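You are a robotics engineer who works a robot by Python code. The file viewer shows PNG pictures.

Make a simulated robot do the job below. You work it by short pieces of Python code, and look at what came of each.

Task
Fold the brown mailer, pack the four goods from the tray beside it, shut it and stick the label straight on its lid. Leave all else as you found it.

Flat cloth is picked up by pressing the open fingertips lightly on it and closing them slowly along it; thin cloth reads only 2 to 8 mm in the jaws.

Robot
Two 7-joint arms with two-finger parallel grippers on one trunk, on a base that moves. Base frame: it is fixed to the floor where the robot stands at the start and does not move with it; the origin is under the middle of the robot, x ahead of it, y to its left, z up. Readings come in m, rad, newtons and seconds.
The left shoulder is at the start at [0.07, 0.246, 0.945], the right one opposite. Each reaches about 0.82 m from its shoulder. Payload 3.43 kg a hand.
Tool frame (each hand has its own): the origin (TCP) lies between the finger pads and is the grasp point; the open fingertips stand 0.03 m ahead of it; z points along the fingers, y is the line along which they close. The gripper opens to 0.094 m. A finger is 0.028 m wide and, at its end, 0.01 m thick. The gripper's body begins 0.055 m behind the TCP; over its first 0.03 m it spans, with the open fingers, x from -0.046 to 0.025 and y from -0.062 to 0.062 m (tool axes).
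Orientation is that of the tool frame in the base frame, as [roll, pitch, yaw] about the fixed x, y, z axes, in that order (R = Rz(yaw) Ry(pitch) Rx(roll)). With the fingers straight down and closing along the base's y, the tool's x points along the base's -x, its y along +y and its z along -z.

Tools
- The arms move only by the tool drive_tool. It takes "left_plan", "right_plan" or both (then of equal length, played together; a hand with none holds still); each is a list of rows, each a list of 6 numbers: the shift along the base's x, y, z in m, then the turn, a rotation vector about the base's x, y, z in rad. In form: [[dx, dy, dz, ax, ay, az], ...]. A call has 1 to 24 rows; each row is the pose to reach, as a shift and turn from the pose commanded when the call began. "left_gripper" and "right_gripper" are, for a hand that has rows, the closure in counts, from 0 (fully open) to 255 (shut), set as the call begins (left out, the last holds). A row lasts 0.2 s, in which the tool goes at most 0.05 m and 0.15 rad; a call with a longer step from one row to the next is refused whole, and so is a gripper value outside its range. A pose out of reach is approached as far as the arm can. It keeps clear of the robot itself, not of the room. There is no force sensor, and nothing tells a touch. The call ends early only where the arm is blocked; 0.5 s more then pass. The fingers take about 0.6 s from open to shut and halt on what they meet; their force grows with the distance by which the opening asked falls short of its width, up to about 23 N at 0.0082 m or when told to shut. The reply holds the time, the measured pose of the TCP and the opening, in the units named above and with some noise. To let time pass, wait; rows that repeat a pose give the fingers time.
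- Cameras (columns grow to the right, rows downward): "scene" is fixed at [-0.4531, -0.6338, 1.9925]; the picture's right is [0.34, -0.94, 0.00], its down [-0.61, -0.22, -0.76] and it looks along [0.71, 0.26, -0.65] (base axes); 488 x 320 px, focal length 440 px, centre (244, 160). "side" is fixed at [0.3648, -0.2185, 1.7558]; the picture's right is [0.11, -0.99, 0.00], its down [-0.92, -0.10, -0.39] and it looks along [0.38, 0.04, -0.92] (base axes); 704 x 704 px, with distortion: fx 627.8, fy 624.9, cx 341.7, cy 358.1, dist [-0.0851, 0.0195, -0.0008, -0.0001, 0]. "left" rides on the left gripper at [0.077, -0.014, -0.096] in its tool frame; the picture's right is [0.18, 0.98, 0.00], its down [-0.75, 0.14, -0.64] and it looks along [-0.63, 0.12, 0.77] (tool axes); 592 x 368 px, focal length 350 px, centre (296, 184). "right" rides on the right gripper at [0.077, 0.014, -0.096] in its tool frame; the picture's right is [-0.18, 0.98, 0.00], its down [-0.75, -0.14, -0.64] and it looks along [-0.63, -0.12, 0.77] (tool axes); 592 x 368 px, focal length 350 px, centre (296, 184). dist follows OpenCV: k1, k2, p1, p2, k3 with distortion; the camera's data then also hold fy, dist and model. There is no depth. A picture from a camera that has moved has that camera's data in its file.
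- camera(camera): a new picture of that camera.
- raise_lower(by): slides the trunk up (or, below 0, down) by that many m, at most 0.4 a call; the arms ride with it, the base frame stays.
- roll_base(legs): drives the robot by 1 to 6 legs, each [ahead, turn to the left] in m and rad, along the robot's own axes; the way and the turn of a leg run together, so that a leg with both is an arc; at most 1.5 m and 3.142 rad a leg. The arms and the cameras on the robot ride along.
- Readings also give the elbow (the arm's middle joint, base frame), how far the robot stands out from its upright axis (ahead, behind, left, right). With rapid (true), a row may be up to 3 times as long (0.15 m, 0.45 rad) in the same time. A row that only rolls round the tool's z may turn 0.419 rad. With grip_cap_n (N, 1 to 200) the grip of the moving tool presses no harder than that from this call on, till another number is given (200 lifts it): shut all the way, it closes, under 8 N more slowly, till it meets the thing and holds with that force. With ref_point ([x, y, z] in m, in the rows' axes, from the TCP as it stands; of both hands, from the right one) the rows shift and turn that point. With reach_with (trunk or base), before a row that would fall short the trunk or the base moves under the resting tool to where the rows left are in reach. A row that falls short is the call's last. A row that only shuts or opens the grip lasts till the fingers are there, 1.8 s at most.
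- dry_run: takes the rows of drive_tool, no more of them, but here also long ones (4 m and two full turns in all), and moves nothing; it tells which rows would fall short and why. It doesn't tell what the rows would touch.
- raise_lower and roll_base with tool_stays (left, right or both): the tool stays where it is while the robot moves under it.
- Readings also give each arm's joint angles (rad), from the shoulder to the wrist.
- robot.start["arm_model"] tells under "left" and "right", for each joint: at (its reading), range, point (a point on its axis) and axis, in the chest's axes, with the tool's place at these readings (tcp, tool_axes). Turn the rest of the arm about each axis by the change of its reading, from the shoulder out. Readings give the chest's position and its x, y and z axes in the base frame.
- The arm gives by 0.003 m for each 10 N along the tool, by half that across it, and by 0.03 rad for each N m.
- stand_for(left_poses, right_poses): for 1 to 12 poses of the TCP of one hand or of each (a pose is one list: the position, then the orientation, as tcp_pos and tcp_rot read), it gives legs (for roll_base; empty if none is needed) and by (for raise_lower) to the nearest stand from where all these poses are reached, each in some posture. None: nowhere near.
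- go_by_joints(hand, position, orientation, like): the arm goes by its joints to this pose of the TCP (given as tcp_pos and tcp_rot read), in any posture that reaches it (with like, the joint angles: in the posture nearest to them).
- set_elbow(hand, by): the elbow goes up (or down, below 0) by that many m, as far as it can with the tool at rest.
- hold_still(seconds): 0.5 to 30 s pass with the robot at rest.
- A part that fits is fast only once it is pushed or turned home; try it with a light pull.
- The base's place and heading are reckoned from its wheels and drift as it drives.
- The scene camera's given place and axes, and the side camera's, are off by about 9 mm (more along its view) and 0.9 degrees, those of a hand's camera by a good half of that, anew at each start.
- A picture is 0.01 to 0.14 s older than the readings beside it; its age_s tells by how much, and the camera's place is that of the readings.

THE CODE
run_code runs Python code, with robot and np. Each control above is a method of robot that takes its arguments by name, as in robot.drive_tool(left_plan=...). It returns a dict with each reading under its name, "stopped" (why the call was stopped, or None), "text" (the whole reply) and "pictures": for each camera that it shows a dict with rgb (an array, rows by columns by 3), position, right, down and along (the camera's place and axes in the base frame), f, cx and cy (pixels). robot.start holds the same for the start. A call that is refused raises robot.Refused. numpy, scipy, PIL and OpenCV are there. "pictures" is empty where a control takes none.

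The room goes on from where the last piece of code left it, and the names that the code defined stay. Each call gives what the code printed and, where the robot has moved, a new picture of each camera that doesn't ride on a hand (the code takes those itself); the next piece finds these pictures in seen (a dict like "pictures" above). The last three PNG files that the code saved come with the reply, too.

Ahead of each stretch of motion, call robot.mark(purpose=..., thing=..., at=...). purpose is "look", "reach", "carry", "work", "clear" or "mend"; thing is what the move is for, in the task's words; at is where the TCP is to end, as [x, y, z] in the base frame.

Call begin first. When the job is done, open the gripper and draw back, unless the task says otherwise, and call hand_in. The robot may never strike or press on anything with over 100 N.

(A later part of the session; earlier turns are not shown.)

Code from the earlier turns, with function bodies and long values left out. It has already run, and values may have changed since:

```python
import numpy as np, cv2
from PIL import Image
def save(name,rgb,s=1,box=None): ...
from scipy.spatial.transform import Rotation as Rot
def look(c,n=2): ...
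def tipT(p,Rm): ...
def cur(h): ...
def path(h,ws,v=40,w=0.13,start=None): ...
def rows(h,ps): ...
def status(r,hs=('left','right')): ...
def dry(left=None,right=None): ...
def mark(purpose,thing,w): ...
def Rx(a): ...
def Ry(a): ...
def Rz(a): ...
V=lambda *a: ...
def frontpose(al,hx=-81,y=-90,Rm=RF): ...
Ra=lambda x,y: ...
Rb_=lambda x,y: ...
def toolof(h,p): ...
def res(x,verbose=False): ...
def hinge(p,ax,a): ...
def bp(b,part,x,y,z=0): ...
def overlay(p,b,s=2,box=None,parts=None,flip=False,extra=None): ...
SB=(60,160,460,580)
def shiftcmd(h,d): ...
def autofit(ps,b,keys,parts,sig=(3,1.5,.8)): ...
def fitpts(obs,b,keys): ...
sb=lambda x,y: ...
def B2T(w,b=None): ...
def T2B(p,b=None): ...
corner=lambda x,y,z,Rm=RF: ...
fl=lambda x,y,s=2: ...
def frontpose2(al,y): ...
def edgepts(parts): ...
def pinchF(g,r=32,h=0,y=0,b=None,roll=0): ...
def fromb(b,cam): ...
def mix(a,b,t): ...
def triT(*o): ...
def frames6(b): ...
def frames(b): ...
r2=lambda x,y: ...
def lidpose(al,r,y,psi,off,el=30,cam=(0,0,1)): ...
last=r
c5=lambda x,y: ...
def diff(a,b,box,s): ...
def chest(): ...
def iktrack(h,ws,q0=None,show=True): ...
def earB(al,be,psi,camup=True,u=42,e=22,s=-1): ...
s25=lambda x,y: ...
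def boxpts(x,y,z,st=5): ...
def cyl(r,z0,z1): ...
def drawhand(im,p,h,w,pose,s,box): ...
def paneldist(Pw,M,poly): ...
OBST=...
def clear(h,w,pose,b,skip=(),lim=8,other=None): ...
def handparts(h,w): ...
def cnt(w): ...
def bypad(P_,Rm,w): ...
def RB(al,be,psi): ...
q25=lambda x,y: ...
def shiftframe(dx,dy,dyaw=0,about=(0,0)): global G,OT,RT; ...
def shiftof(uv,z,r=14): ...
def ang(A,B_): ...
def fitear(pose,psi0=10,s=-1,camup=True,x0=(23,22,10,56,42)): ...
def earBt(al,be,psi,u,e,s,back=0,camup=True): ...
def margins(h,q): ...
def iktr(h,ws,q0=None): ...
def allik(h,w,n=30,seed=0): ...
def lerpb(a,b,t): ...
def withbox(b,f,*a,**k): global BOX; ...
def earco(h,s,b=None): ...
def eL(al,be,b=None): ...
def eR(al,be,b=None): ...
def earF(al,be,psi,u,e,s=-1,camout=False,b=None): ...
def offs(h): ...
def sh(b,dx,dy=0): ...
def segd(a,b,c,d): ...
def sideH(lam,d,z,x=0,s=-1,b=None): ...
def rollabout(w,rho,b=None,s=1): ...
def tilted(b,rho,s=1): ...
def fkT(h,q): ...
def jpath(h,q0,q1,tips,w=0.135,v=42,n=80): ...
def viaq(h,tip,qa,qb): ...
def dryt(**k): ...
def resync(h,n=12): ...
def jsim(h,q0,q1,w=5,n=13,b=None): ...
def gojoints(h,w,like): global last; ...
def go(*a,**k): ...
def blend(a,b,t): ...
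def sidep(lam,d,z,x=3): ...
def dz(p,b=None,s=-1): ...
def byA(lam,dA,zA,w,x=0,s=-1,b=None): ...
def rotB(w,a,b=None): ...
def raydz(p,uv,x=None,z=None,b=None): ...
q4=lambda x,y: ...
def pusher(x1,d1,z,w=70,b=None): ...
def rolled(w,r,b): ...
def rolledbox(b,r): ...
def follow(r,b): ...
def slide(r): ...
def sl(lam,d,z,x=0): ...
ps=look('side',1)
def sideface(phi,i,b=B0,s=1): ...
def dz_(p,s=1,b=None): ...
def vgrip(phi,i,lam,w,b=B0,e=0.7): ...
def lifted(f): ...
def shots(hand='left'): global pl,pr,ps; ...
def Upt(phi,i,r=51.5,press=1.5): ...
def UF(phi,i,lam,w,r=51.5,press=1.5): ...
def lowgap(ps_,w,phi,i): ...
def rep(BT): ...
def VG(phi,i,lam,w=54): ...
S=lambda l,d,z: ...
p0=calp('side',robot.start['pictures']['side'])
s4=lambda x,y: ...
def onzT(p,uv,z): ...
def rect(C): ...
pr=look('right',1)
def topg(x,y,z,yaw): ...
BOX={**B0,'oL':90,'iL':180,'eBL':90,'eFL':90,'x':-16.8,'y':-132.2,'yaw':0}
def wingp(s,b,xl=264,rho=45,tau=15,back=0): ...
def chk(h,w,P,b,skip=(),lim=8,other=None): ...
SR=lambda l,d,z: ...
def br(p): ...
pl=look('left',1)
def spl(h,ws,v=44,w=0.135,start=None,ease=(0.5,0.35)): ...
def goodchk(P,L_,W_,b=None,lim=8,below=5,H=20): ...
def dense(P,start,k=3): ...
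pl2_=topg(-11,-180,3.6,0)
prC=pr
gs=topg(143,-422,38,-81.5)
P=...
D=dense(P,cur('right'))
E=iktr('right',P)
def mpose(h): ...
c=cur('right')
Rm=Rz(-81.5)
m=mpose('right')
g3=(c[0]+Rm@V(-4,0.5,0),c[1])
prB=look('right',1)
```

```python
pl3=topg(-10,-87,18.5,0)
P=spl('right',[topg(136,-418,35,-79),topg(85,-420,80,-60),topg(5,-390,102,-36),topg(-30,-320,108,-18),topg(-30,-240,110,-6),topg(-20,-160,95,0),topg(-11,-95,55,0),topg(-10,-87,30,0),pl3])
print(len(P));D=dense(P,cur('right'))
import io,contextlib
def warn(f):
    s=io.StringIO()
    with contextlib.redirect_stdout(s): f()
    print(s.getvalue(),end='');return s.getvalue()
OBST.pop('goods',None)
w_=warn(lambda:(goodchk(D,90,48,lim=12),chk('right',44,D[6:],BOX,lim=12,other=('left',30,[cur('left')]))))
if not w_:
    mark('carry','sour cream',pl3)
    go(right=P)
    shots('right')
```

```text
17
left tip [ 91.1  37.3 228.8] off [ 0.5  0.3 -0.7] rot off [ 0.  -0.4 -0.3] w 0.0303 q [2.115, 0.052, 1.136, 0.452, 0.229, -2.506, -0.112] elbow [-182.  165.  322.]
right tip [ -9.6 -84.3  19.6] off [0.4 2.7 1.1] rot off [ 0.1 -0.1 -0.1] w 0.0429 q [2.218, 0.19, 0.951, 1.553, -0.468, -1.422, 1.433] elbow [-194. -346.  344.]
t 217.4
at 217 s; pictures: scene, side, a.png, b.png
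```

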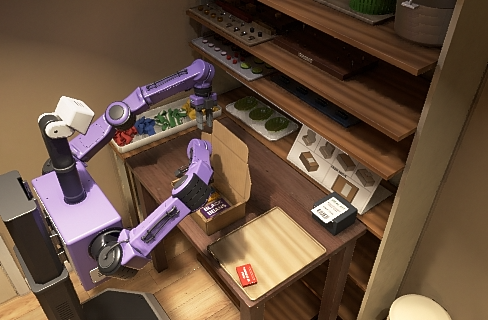

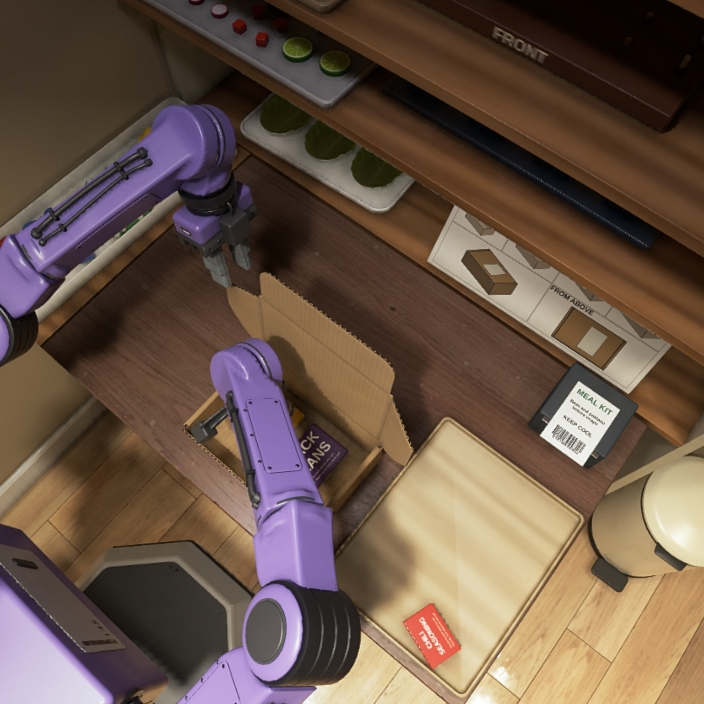

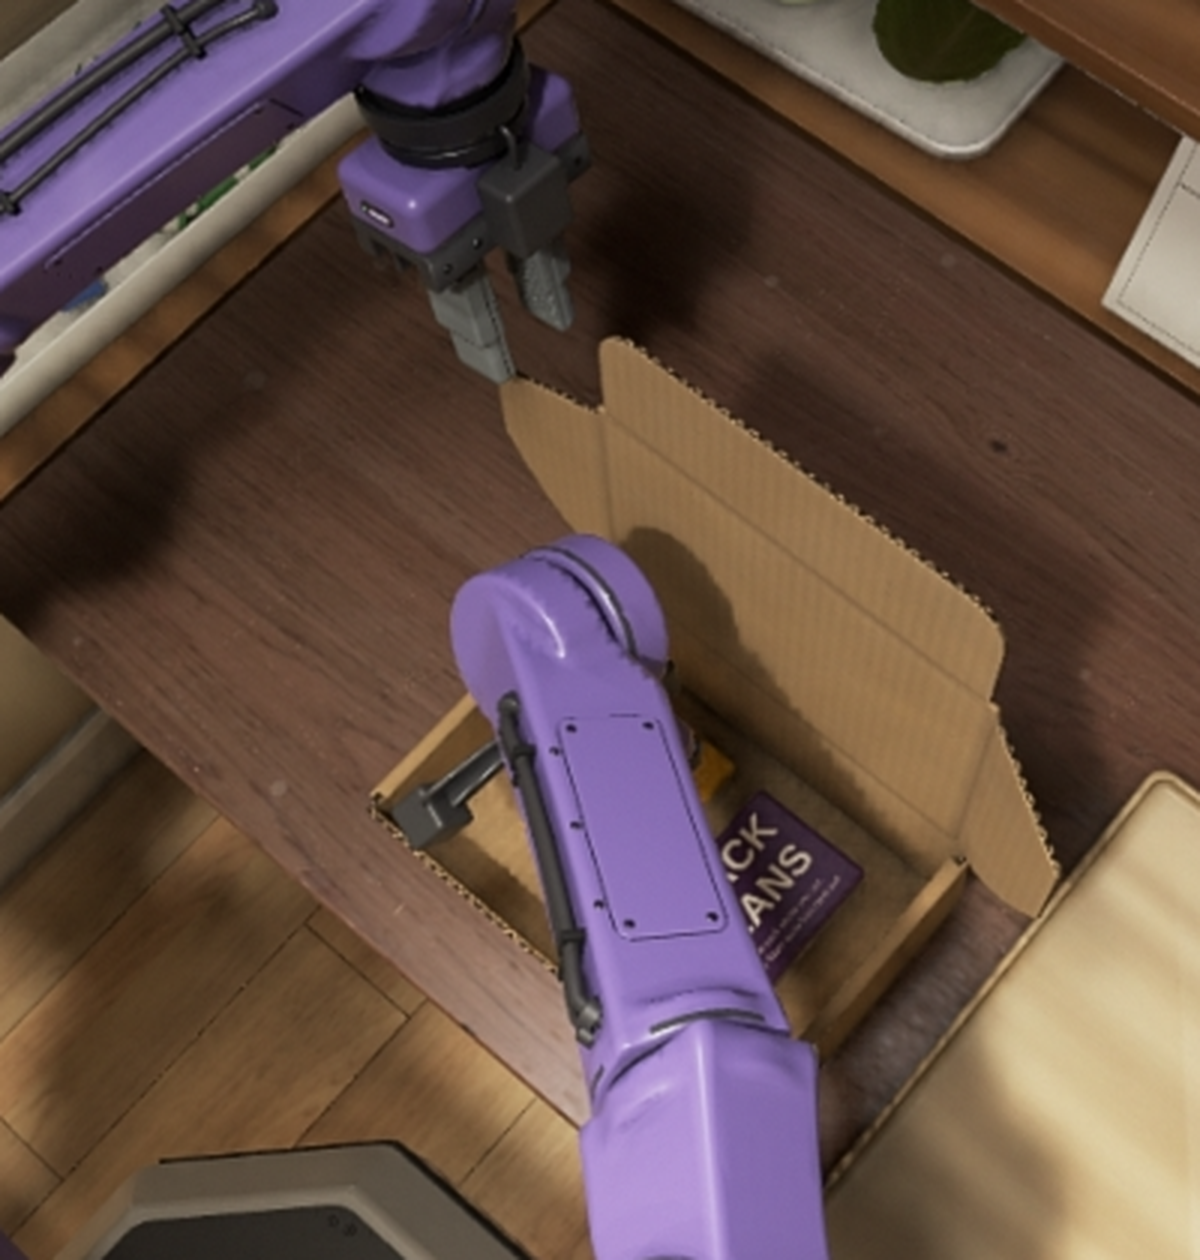

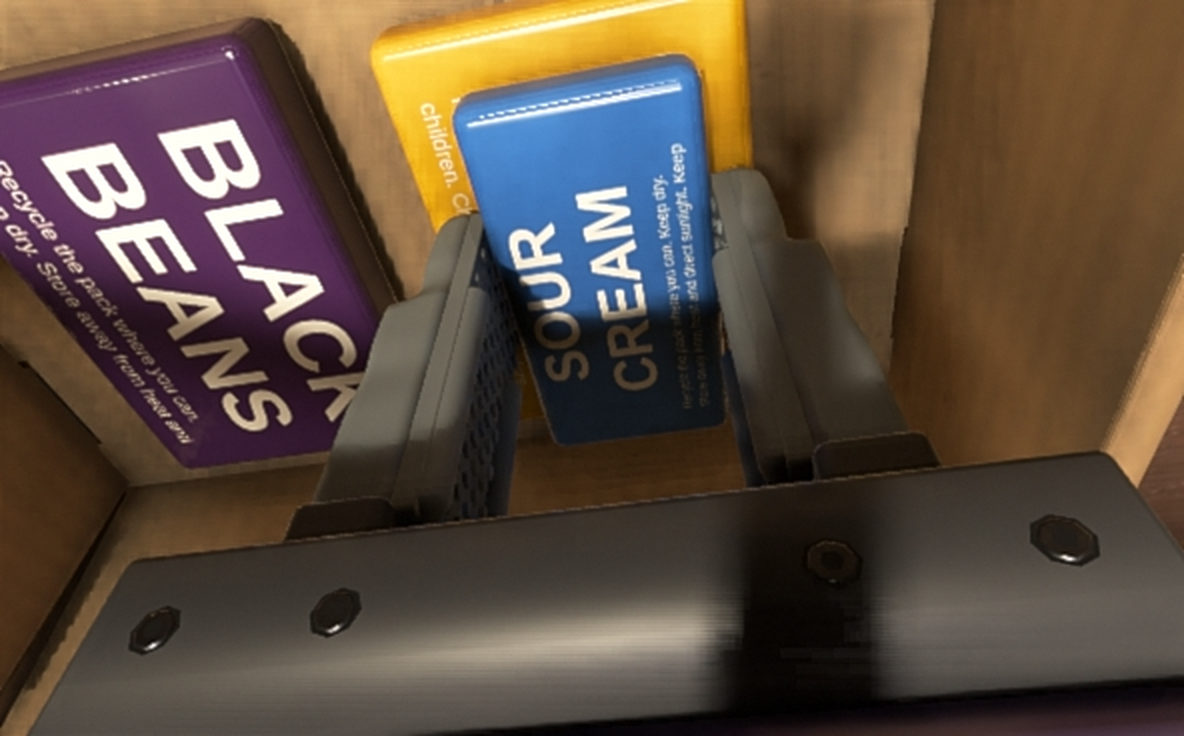

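```python
hb=triT((prC,r2(750,77)),(pr,r2(236,118))),triT((prC,r2(597,105)),(pr,r2(113,141)));hc=triT((prC,r2(967,53)),(pr,r2(428,104)));print(hb,hc)
zc=float(np.clip(hc[0][2]+2.5,14,18.5));print(zc)
pl3=topg(-10,-87,zc,0)
gch=topg(-97.8,-483.3,38,72.2)
P=spl('right',[topg(-10,-88,45,0),topg(-16,-130,90,4),topg(-28,-210,106,14),topg(-45,-310,106,32),topg(-75,-420,88,56),topg(-95,-476,55,70),gch],start=pl3)
D=dense(P,pl3);print(len(P));w_=warn(lambda:chk('right',62,D[3:],BOX,lim=12))
E=iktr('right',P);print(E[0].max(),E[1][-1].round(2),E[2][-1].round(0))
if not w_:
    if zc<17.5: go(right=[pl3],quiet=True)
    mark('clear','sour cream',topg(-16,-130,90,0))
    go(right=[pl3],rg=cnt(62),quiet=True)
    mark('reach','chili seasoning',topg(-97.8,-483.3,3,72.2))
    go(right=P)
    shots('right');prA=pr
```

```text
((array([ -47.6, -148. ,   18.6]), np.float64(3.1)), (array([ -48.1, -172.9,   19.8]), np.float64(3.2))) (array([ -42.8, -112.5,   14.4]), np.float64(0.9))
16.9
13
2.006301636984645e-05 [ 2.45  1.56  0.91  2.02 -0.69 -2.21 -0.01] [-403. -606.  190.]
left tip [ 91.   37.1 228.9] off [ 0.4  0.1 -0.6] rot off [ 0.  -0.4 -0.3] w 0.0303 q [2.115, 0.051, 1.136, 0.45, 0.23, -2.508, -0.112] elbow [-182.  165.  322.]
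right tip [ -97.4 -483.7   41. ] off [ 0.4 -0.4  3. ] rot off [ 0.2 -0.1 -0.1] w 0.0619 q [2.487, 1.562, 0.885, 2.014, -0.677, -2.213, -0.007] elbow [-403. -607.  188.]
t 221.7
at 222 s; pictures: scene, side, a.png, b.png
```

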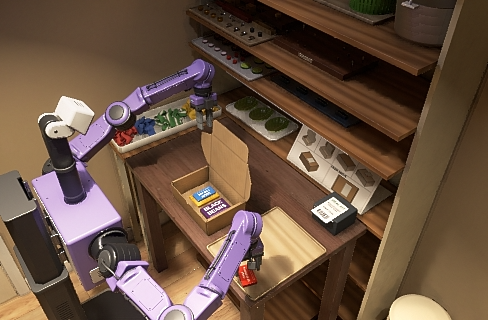

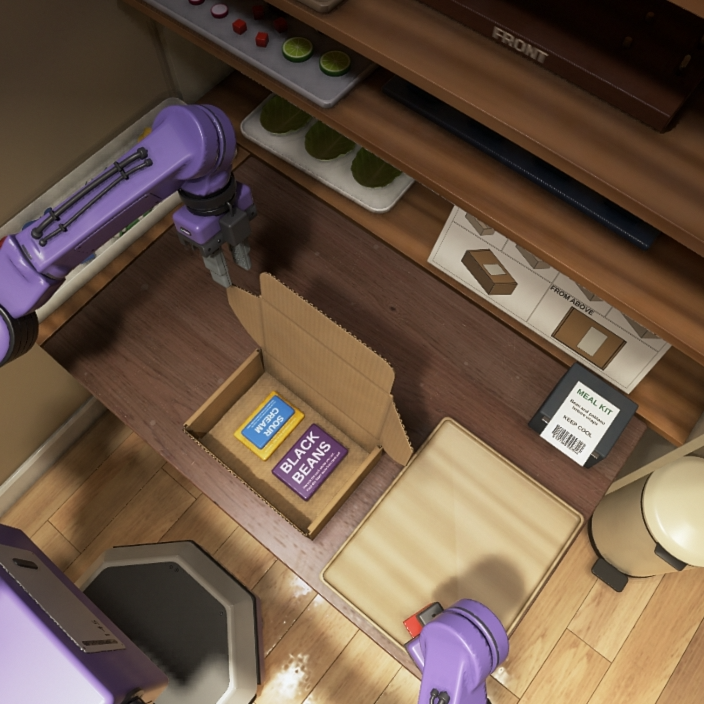

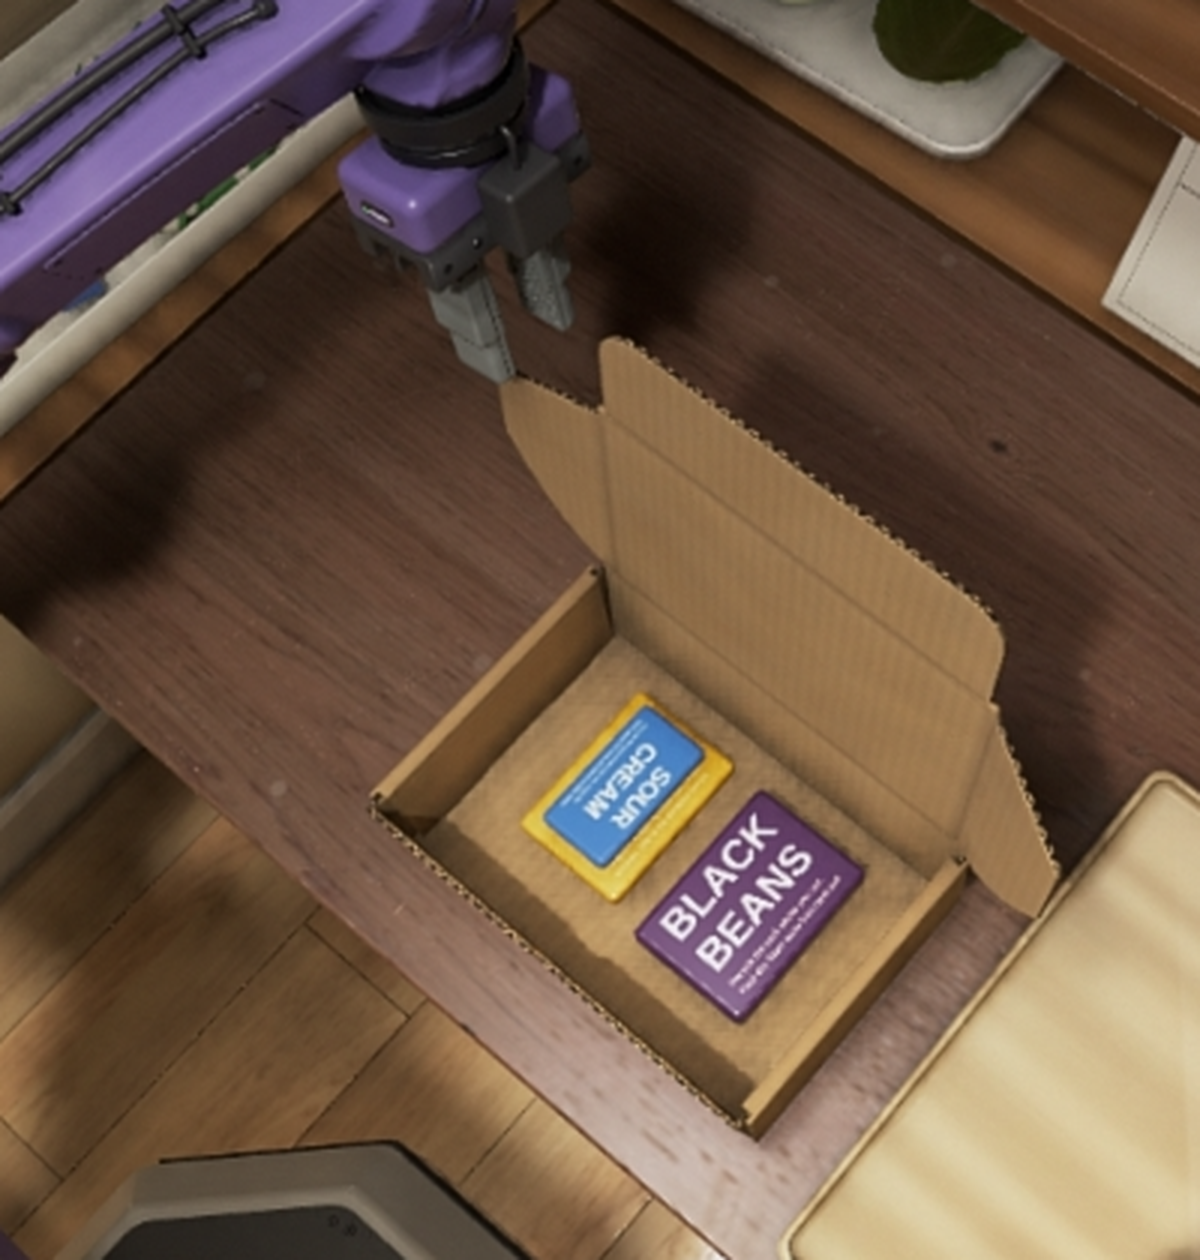

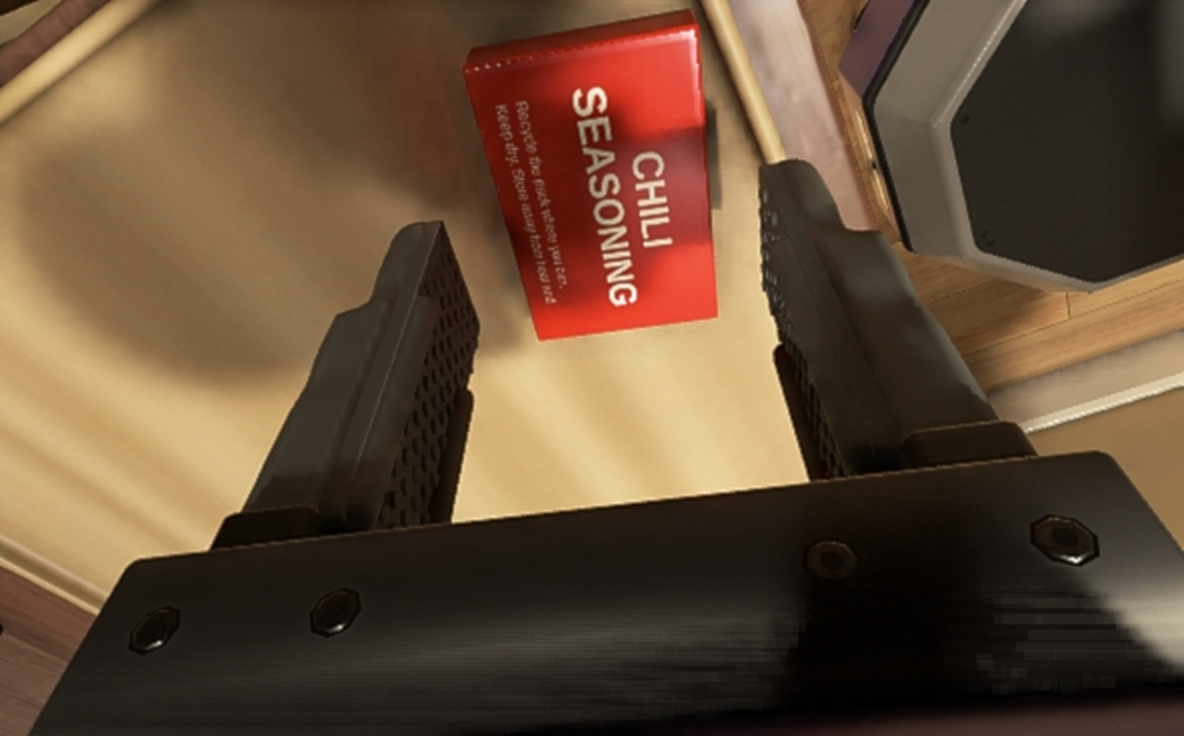

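```python
c=cur('right');Rm=Rz(72.2);m=mpose('right')
for z in (11,14):
    E_=np.array([Rm.T@(onzT(pr,r2(*u),z)-m[0]) for u in ((718,316),(698,26),(540,340),(463,72))]);print(E_.round(1),E_[:,1].mean())
print('rim foot',[ (Rm.T@(onzT(pr,r2(*u),1)-m[0])).round(1) for u in ((694,5),(722,65),(760,155))])
print('rim top',[ (Rm.T@(onzT(pr,r2(*u),10)-m[0])).round(1) for u in ((706,5),(733,65),(770,155))])
```

```text
[[ 46.8  22.3 -30. ]
 [-30.8  23.5 -30. ]
 [ 46.1 -29.6 -30. ]
 [-30.9 -28.7 -30. ]] -3.1389091178250945
[[ 44.6  22.  -27. ]
 [-31.7  23.2 -27. ]
 [ 43.9 -28.8 -27. ]
 [-31.8 -28.  -27. ]] -2.894737917039624
rim foot [array([-32.5,  23.8, -40. ]), array([-18.5,  29.1, -40. ]), array([  5.4,  37.1, -40. ])]
rim top [array([-34.3,  25.6, -31. ]), array([-21.1,  30.5, -31. ]), array([  1.6,  38.1, -31. ])]
at 222 s; pictures: none, as the robot has not moved
```

```python
g4=(m[0]+Rm@V(22,-4.8,0),c[1]);g4[0][2]=2.0
up=(g4[0]+V(0,0,20),g4[1])
go(right=[blend(c,up,0.6),up,blend(up,g4,0.65),g4],rg=cnt(58),quiet=True)
prB=look('right',1)
go(right=[g4],rg=255,grip_cap_n=10)
shots('right');save('c.png',prB['rgb'],2)
```

```text
left tip [ 90.2  37.9 228.2] off [-0.4  0.9 -1.3] rot off [ 0.  -0.4 -0.3] w 0.0303 q [2.115, 0.051, 1.136, 0.45, 0.229, -2.508, -0.112] elbow [-182.  165.  322.]
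right tip [ -86.  -464.4    2.8] off [ 0.1 -0.1  0.8] rot off [0.1 0.1 0.1] w 0.0492 q [2.412, 1.504, 0.827, 2.03, -0.82, -2.002, -0.082] elbow [-393. -604.  197.]
t 223.8
at 224 s; pictures: scene, side, a.png, b.png, c.png
```

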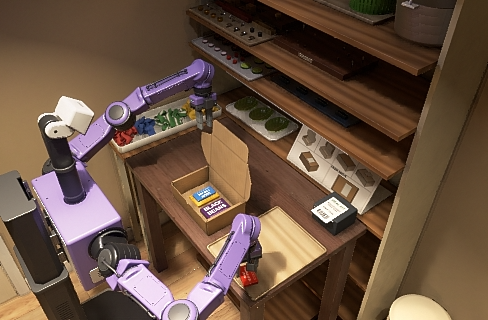

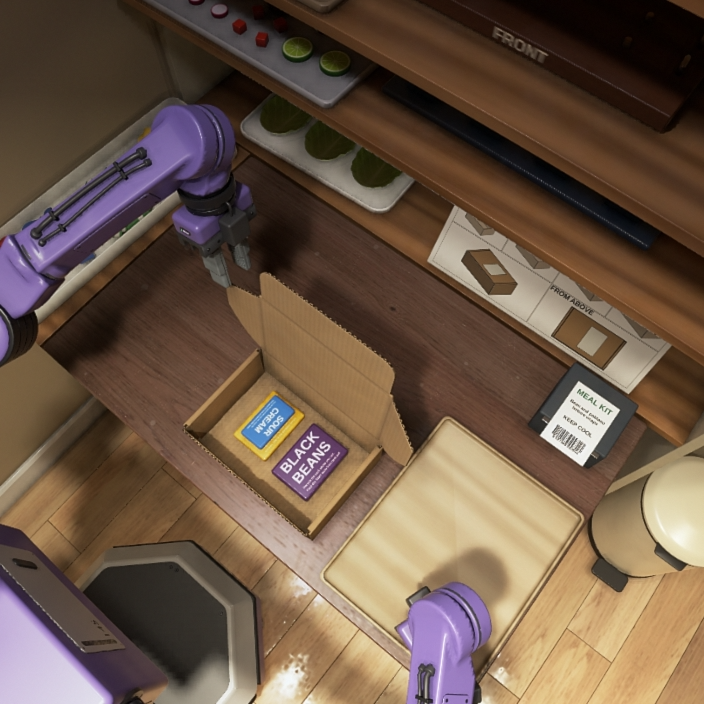

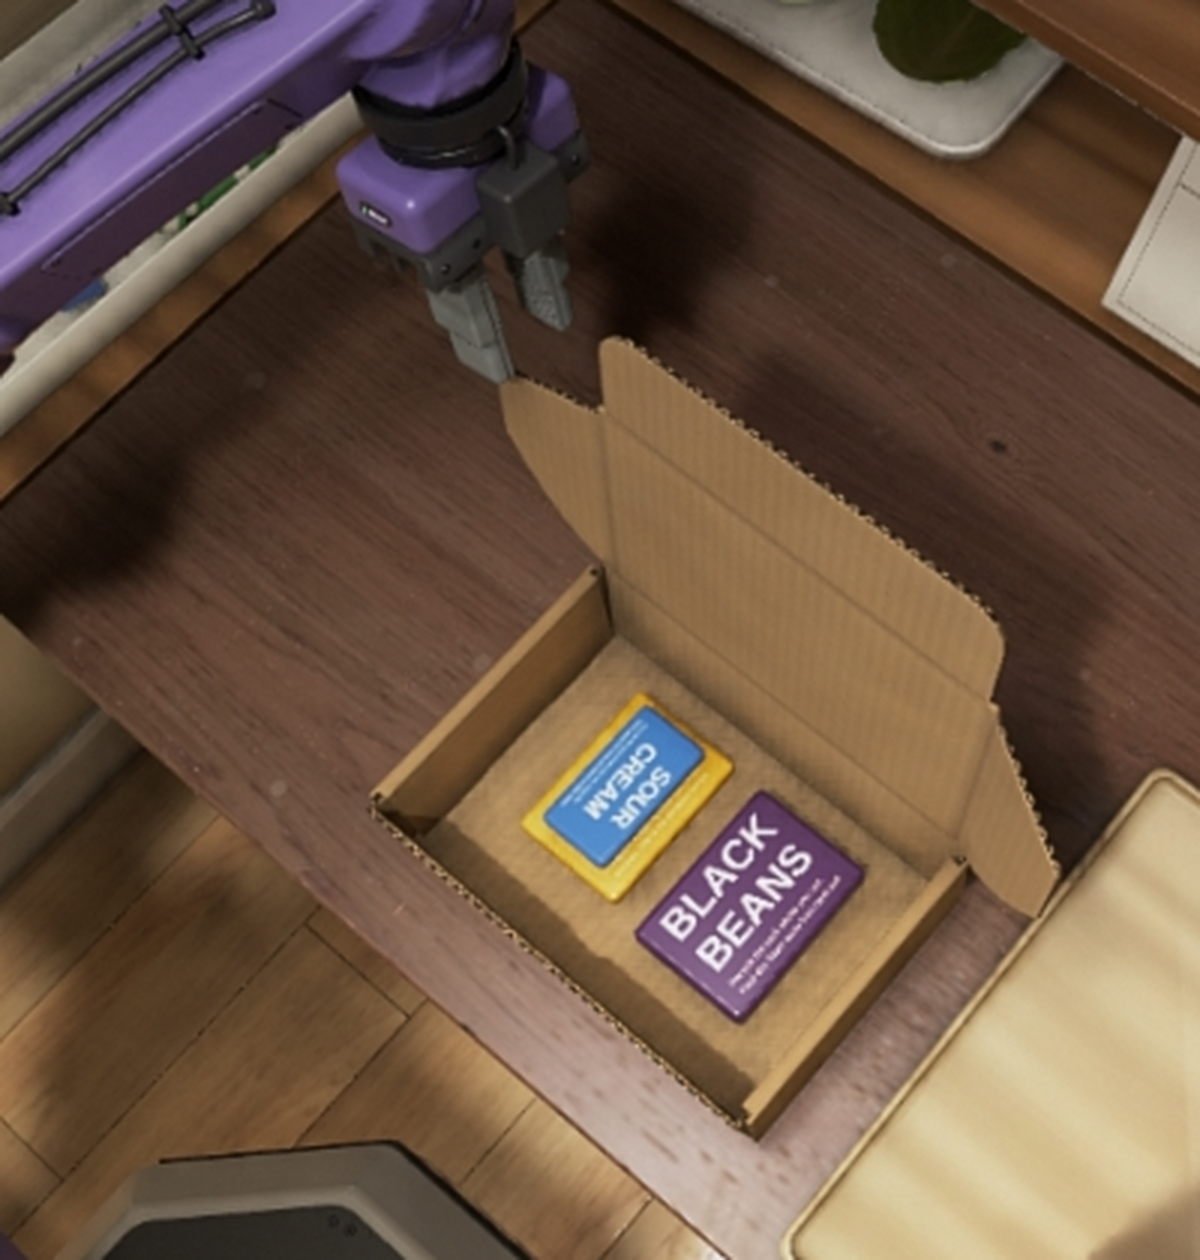

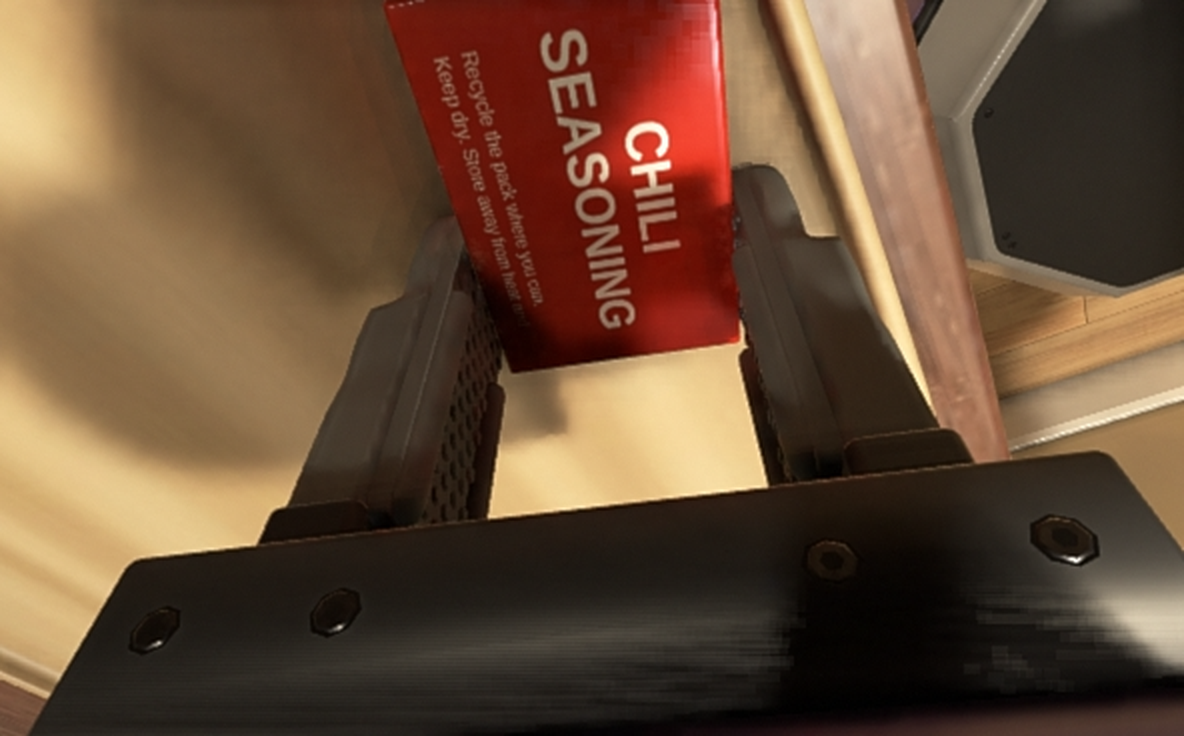

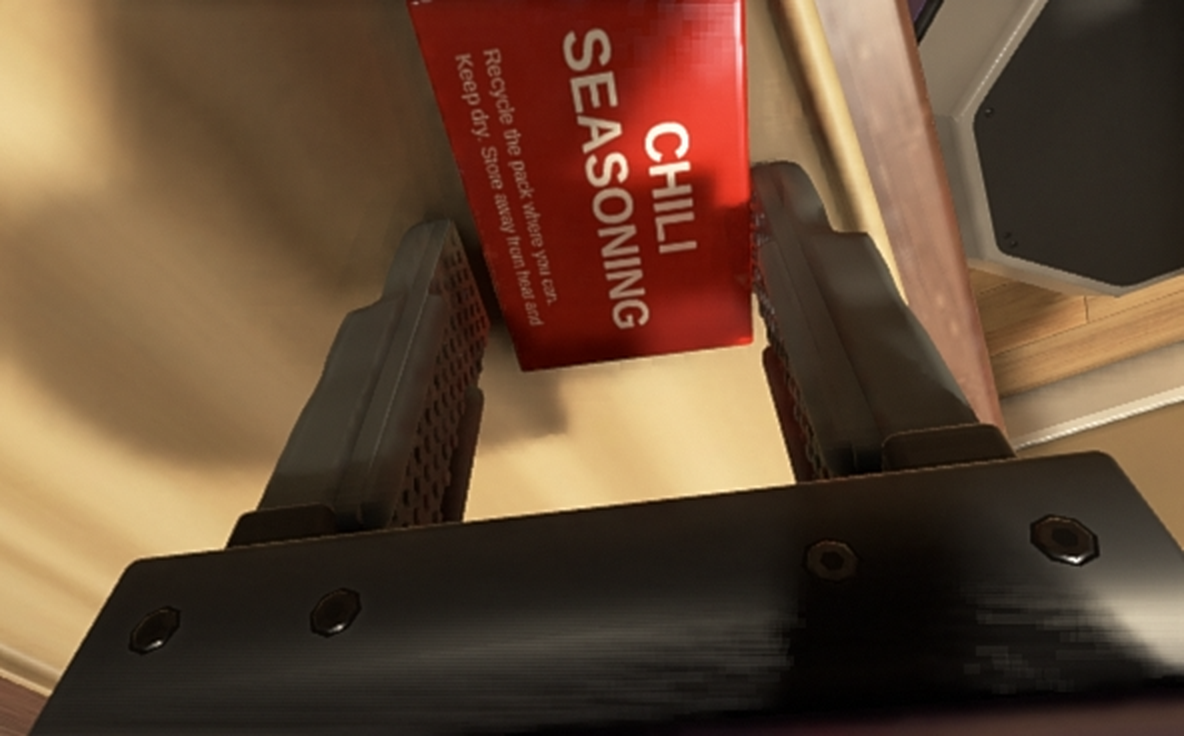

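```python
pl4=topg(6,-178,21,0)
P=spl('right',[topg(-82,-458,35,69),topg(-62,-400,85,52),topg(-40,-320,106,30),topg(-22,-245,108,12),topg(-5,-192,92,2),topg(5,-179,52,0),topg(6,-178,32,0),pl4])
print(len(P));D=dense(P,cur('right'))
Dg=[(a[0]+a[1]@V(14.5,0,0),a[1]) for a in D]
w_=warn(lambda:(goodchk(Dg,78,52,lim=12),chk('right',50,D[8:],BOX,lim=12)))
if not w_:
    mark('carry','chili seasoning',pl4)
    go(right=P)
    shots('both')
```

```text
13
left tip [ 91.4  37.1 227.6] off [ 0.8  0.1 -1.9] rot off [ 0.  -0.4 -0.3] w 0.0303 q [2.103, 0.056, 1.192, 0.45, 0.192, -2.525, -0.089] elbow [-184.  166.  318.]
right tip [   5.2 -177.5   20.8] off [-0.8  0.5 -0.2] rot off [ 0.1  0.1 -0.1] w 0.0491 q [2.255, 0.429, 0.878, 1.662, -0.532, -1.447, 1.319] elbow [-209. -416.  338.]
t 227.1
at 227 s; pictures: scene, side, a.png, b.png
```

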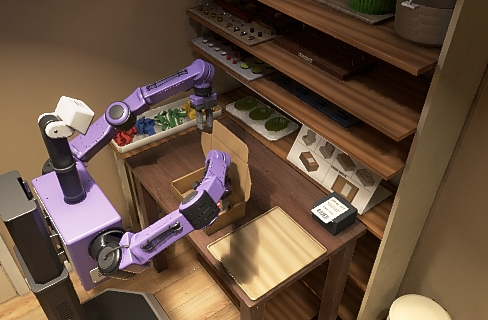

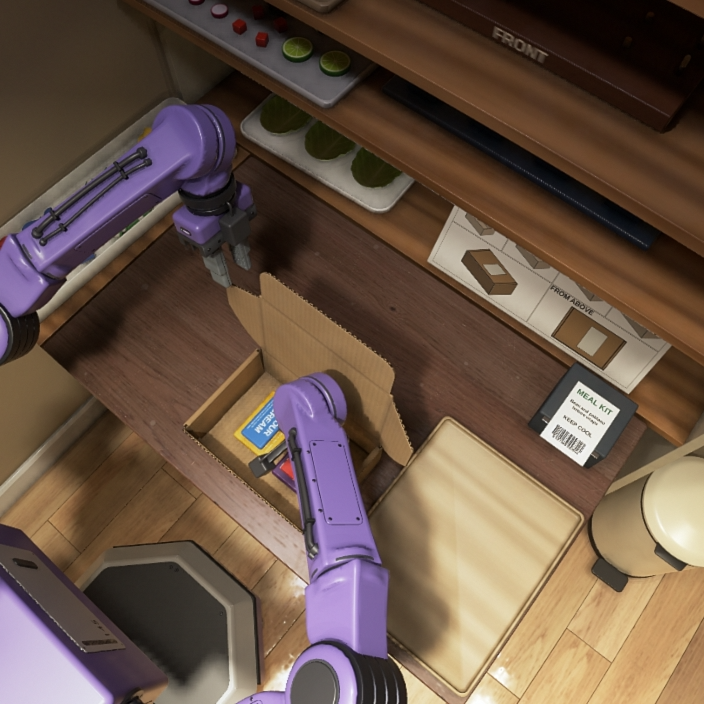

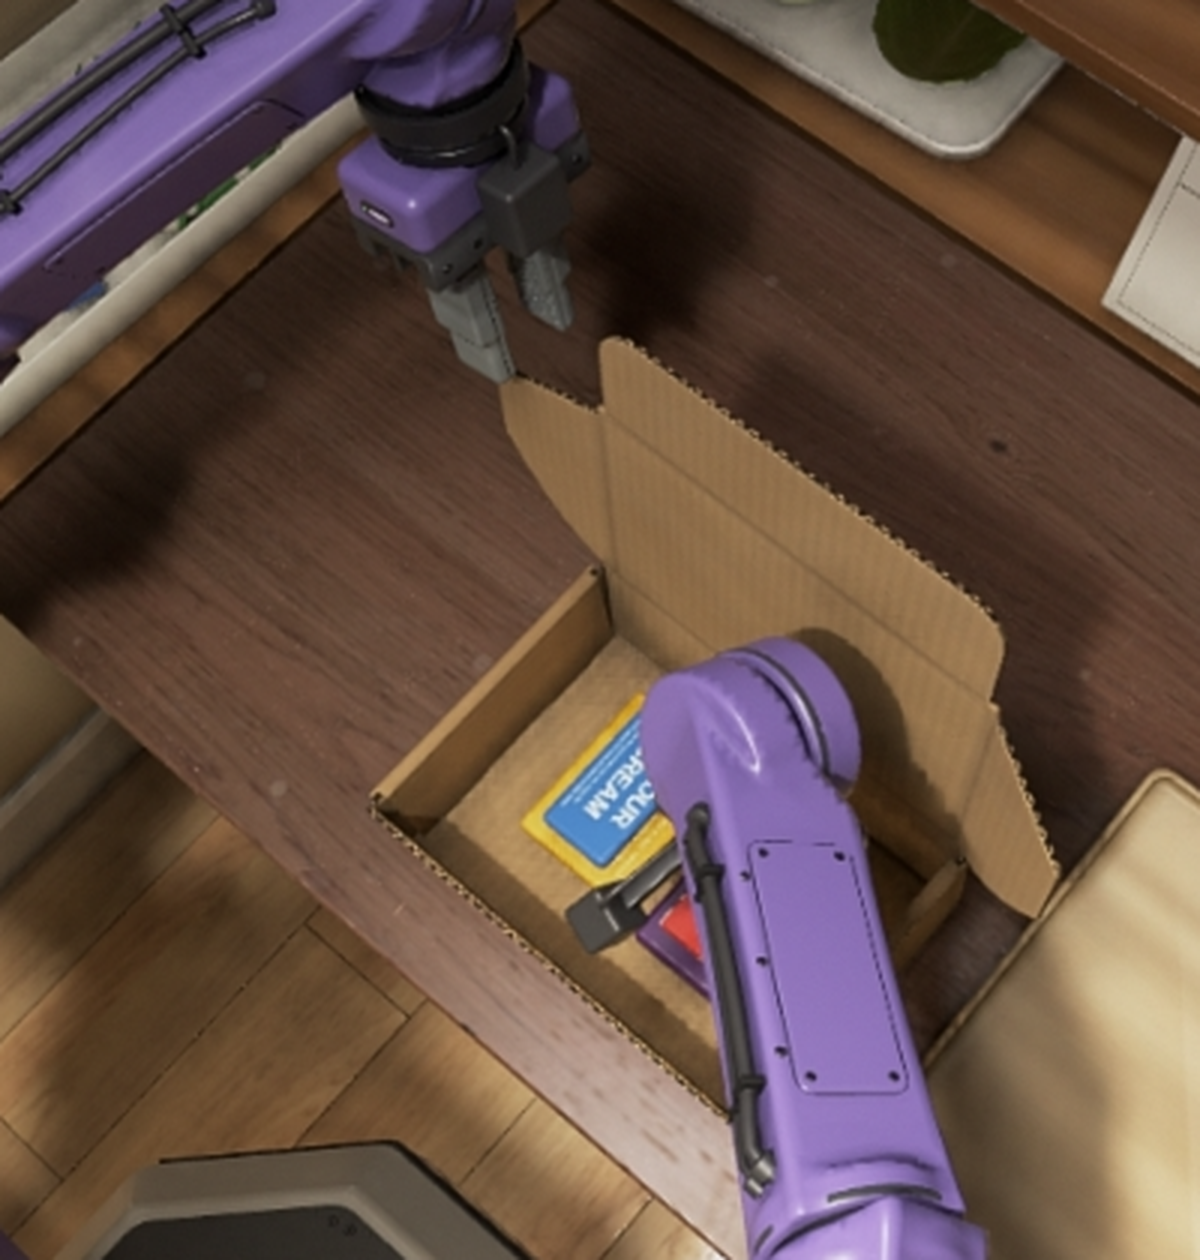

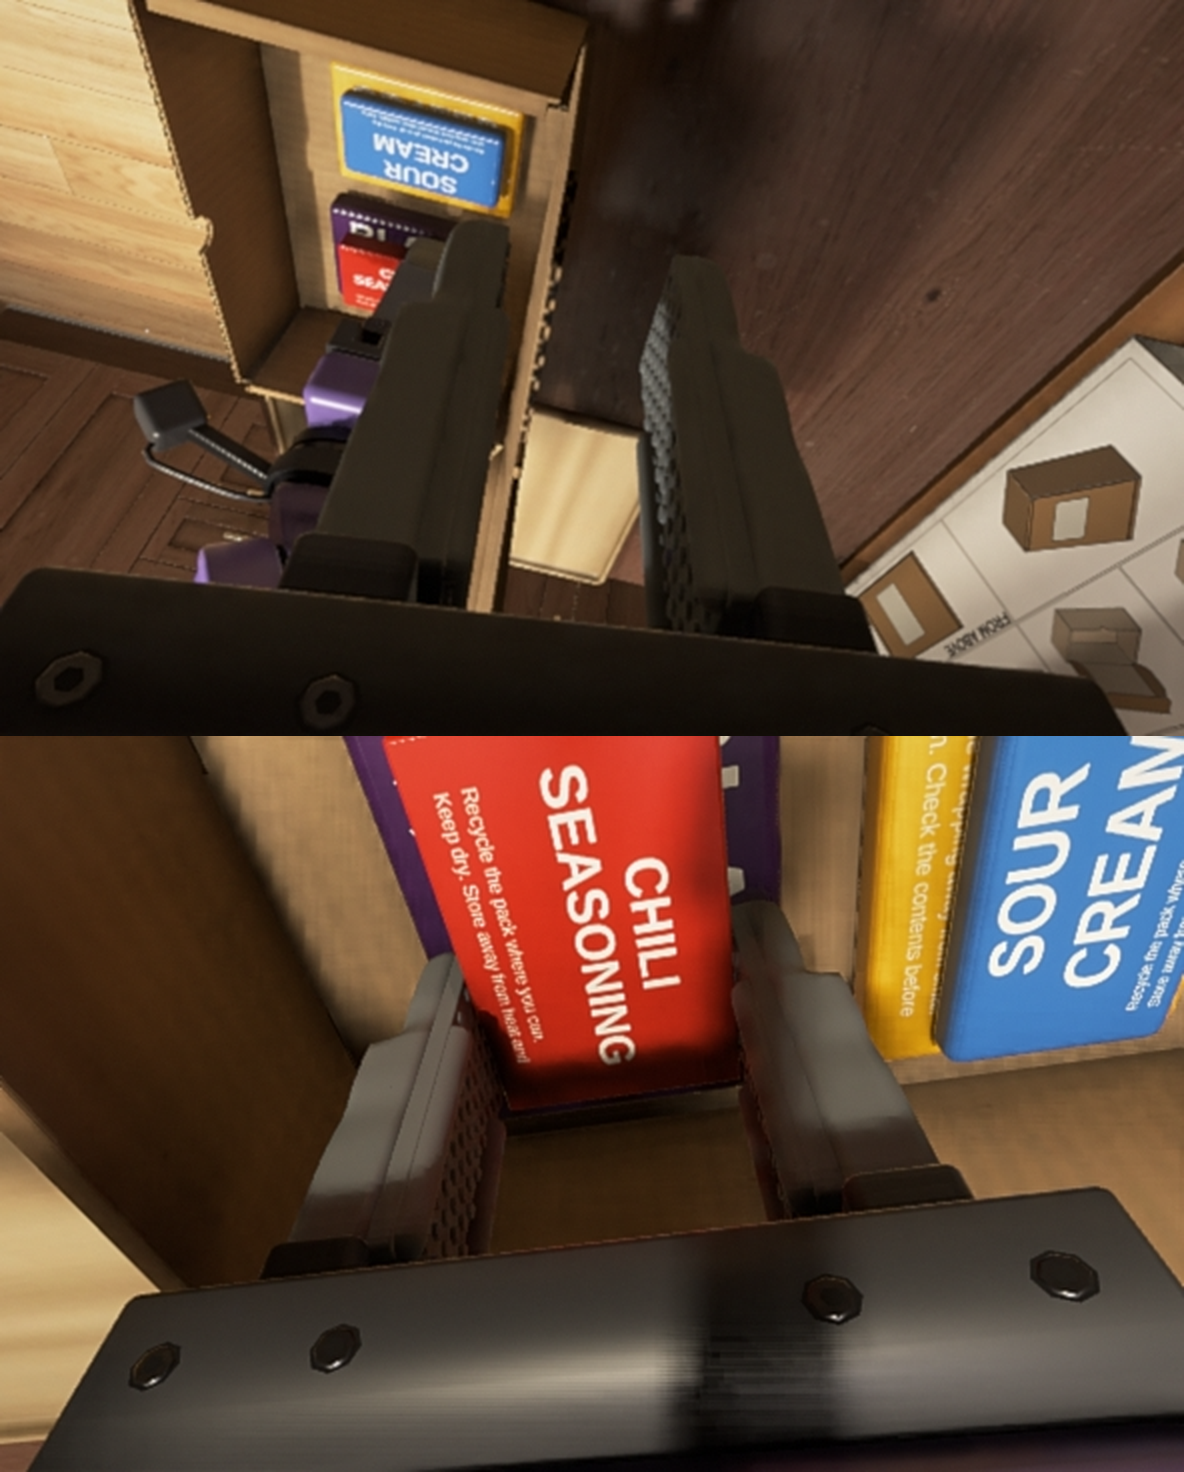

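```python
obs=[(ps,sb(602,410),'lid',(319,115.5)),(ps,sb(993,703),'lid',(319,-115.5)),(ps,sb(1058,871),'wR',(288,-183)),(ps,sb(1037,917),'wR',(228,-183)),(ps,sb(372,808),'F',(-160,122.5,-2.4)),(ps,sb(508,430),'wL',(228,183)),
(ps,sb(614,632),'base',(80,120)),
(pl,r2(549,114),'sL',(79,210.5,-2.4)),(pl,r2(243,383),'F',(-160,-122.5,-2.4)),(pl,r2(210,238),'F',(-151,0,-1.2)),(pl,r2(589,17),'base',(82,126,-2.4)),(pl,r2(302,307),'base',(-80,-118.3))]
u=fitpts(obs,BOX,['x','y','yaw','F','B','lid','wL','wR']);print(u)
BT={**BOX,**u}
Image.fromarray(overlay(pl,BT,2)).save('b.png');Image.fromarray(overlay(ps,BT,3,SB)).save('a.png')
```

```text
res [-2.1 -0.2  2.4  1.3  0.2 -0.9 -0.9 -0.6  0.9  0.6  0.6  0.7  0.3 -0.7 -1.1  1.2 -0.1  1.1  0.8 -3.8 -0.3  0.4  1.3 -1.9]
{'x': -14.27, 'y': -133.99, 'yaw': 0.49, 'F': 85.84, 'B': 89.69, 'lid': -7.58, 'wL': -4.45, 'wR': 26.8}
at 227 s; pictures: b.png, a.png
```

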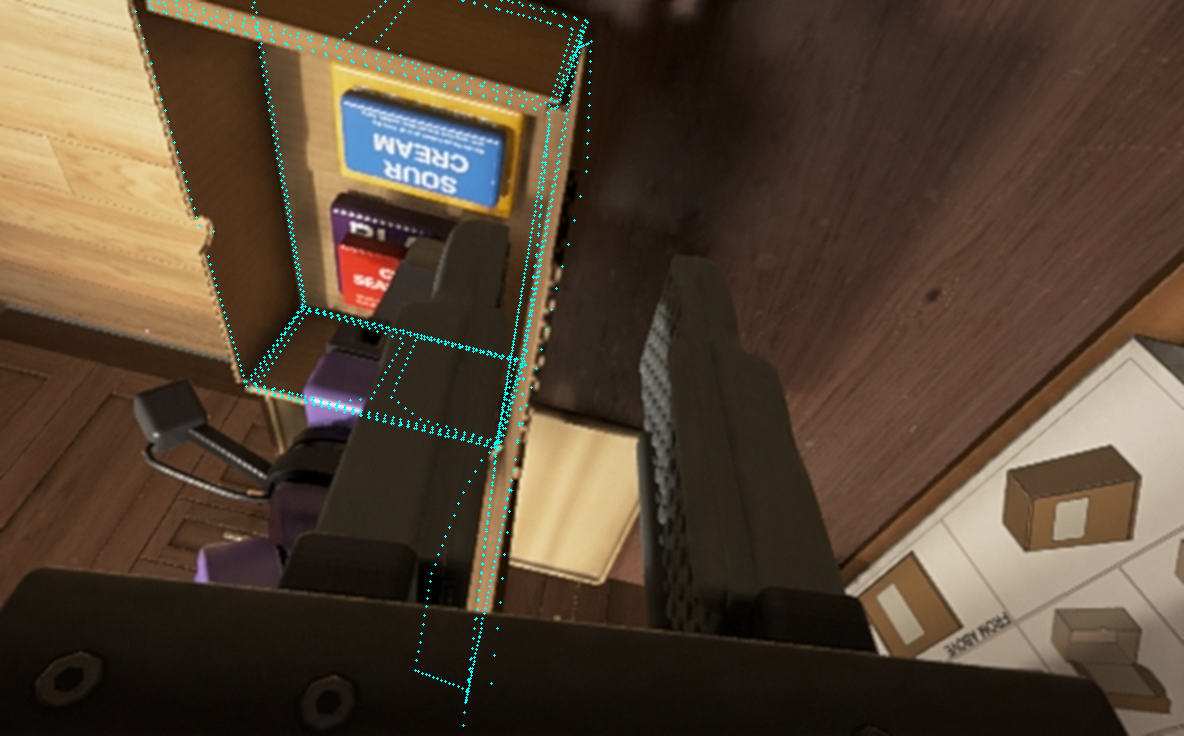

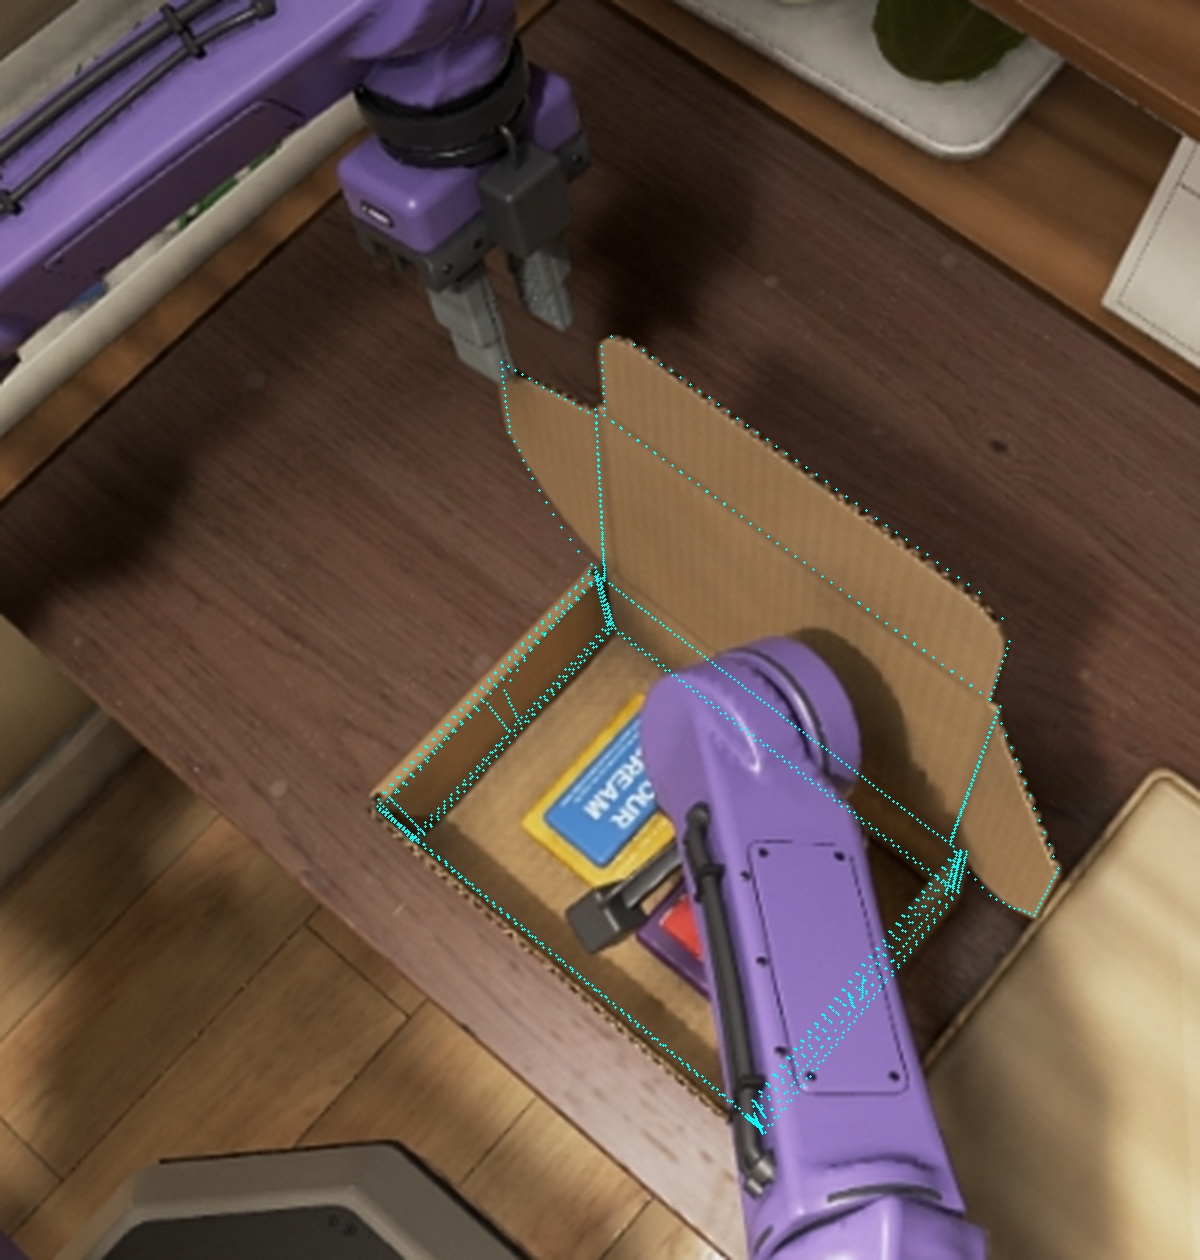

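```python
obs2=obs+[(pl,r2(571,172),'wL',(288,183,-1.2)),(pl,r2(519,455),'wL',(313,117,-1.2)),(pl,r2(567,108),'B',(159.5,122.5,-1.2))]
u=fitpts(obs2,{**BOX,'lid':-1},['x','y','yaw','F','B','wL','wR']);print(u)
BOX={**BOX,**u}
Image.fromarray(overlay(pl,BOX,2)).save('b.png');Image.fromarray(overlay(ps,BOX,3,SB)).save('a.png')
preR=wingp(-1,BOX,tau=10,back=50);print(preR[0],wingp(1,BOX,tau=10,back=50)[0],cur('left')[0])
print(np.degrees(np.arctan2(-preR[1][1,0],-preR[1][0,0])))
```

```text
res [-1.9  0.2  2.5  2.  -0.2 -0.1 -0.3 -1.1  1.1  0.7 -0.1  1.7  0.6 -0.4 -1.3  2.  -0.3  1.2  0.7 -3.4 -0.5  1.2  1.  -1.7  0.2  0.6  1.1 -7.2  0.9  3. ]
{'x': -14.57, 'y': -134.61, 'yaw': 0.4, 'F': 85.98, 'B': 85.38, 'wL': -0.01, 'wR': 27.85}
[  63.9869 -297.0301  232.5023] [ 86.6345  35.2831 230.0454] [ 90.5929  36.9723 229.5364]
61.79432872700105
at 227 s; pictures: b.png, a.png
```

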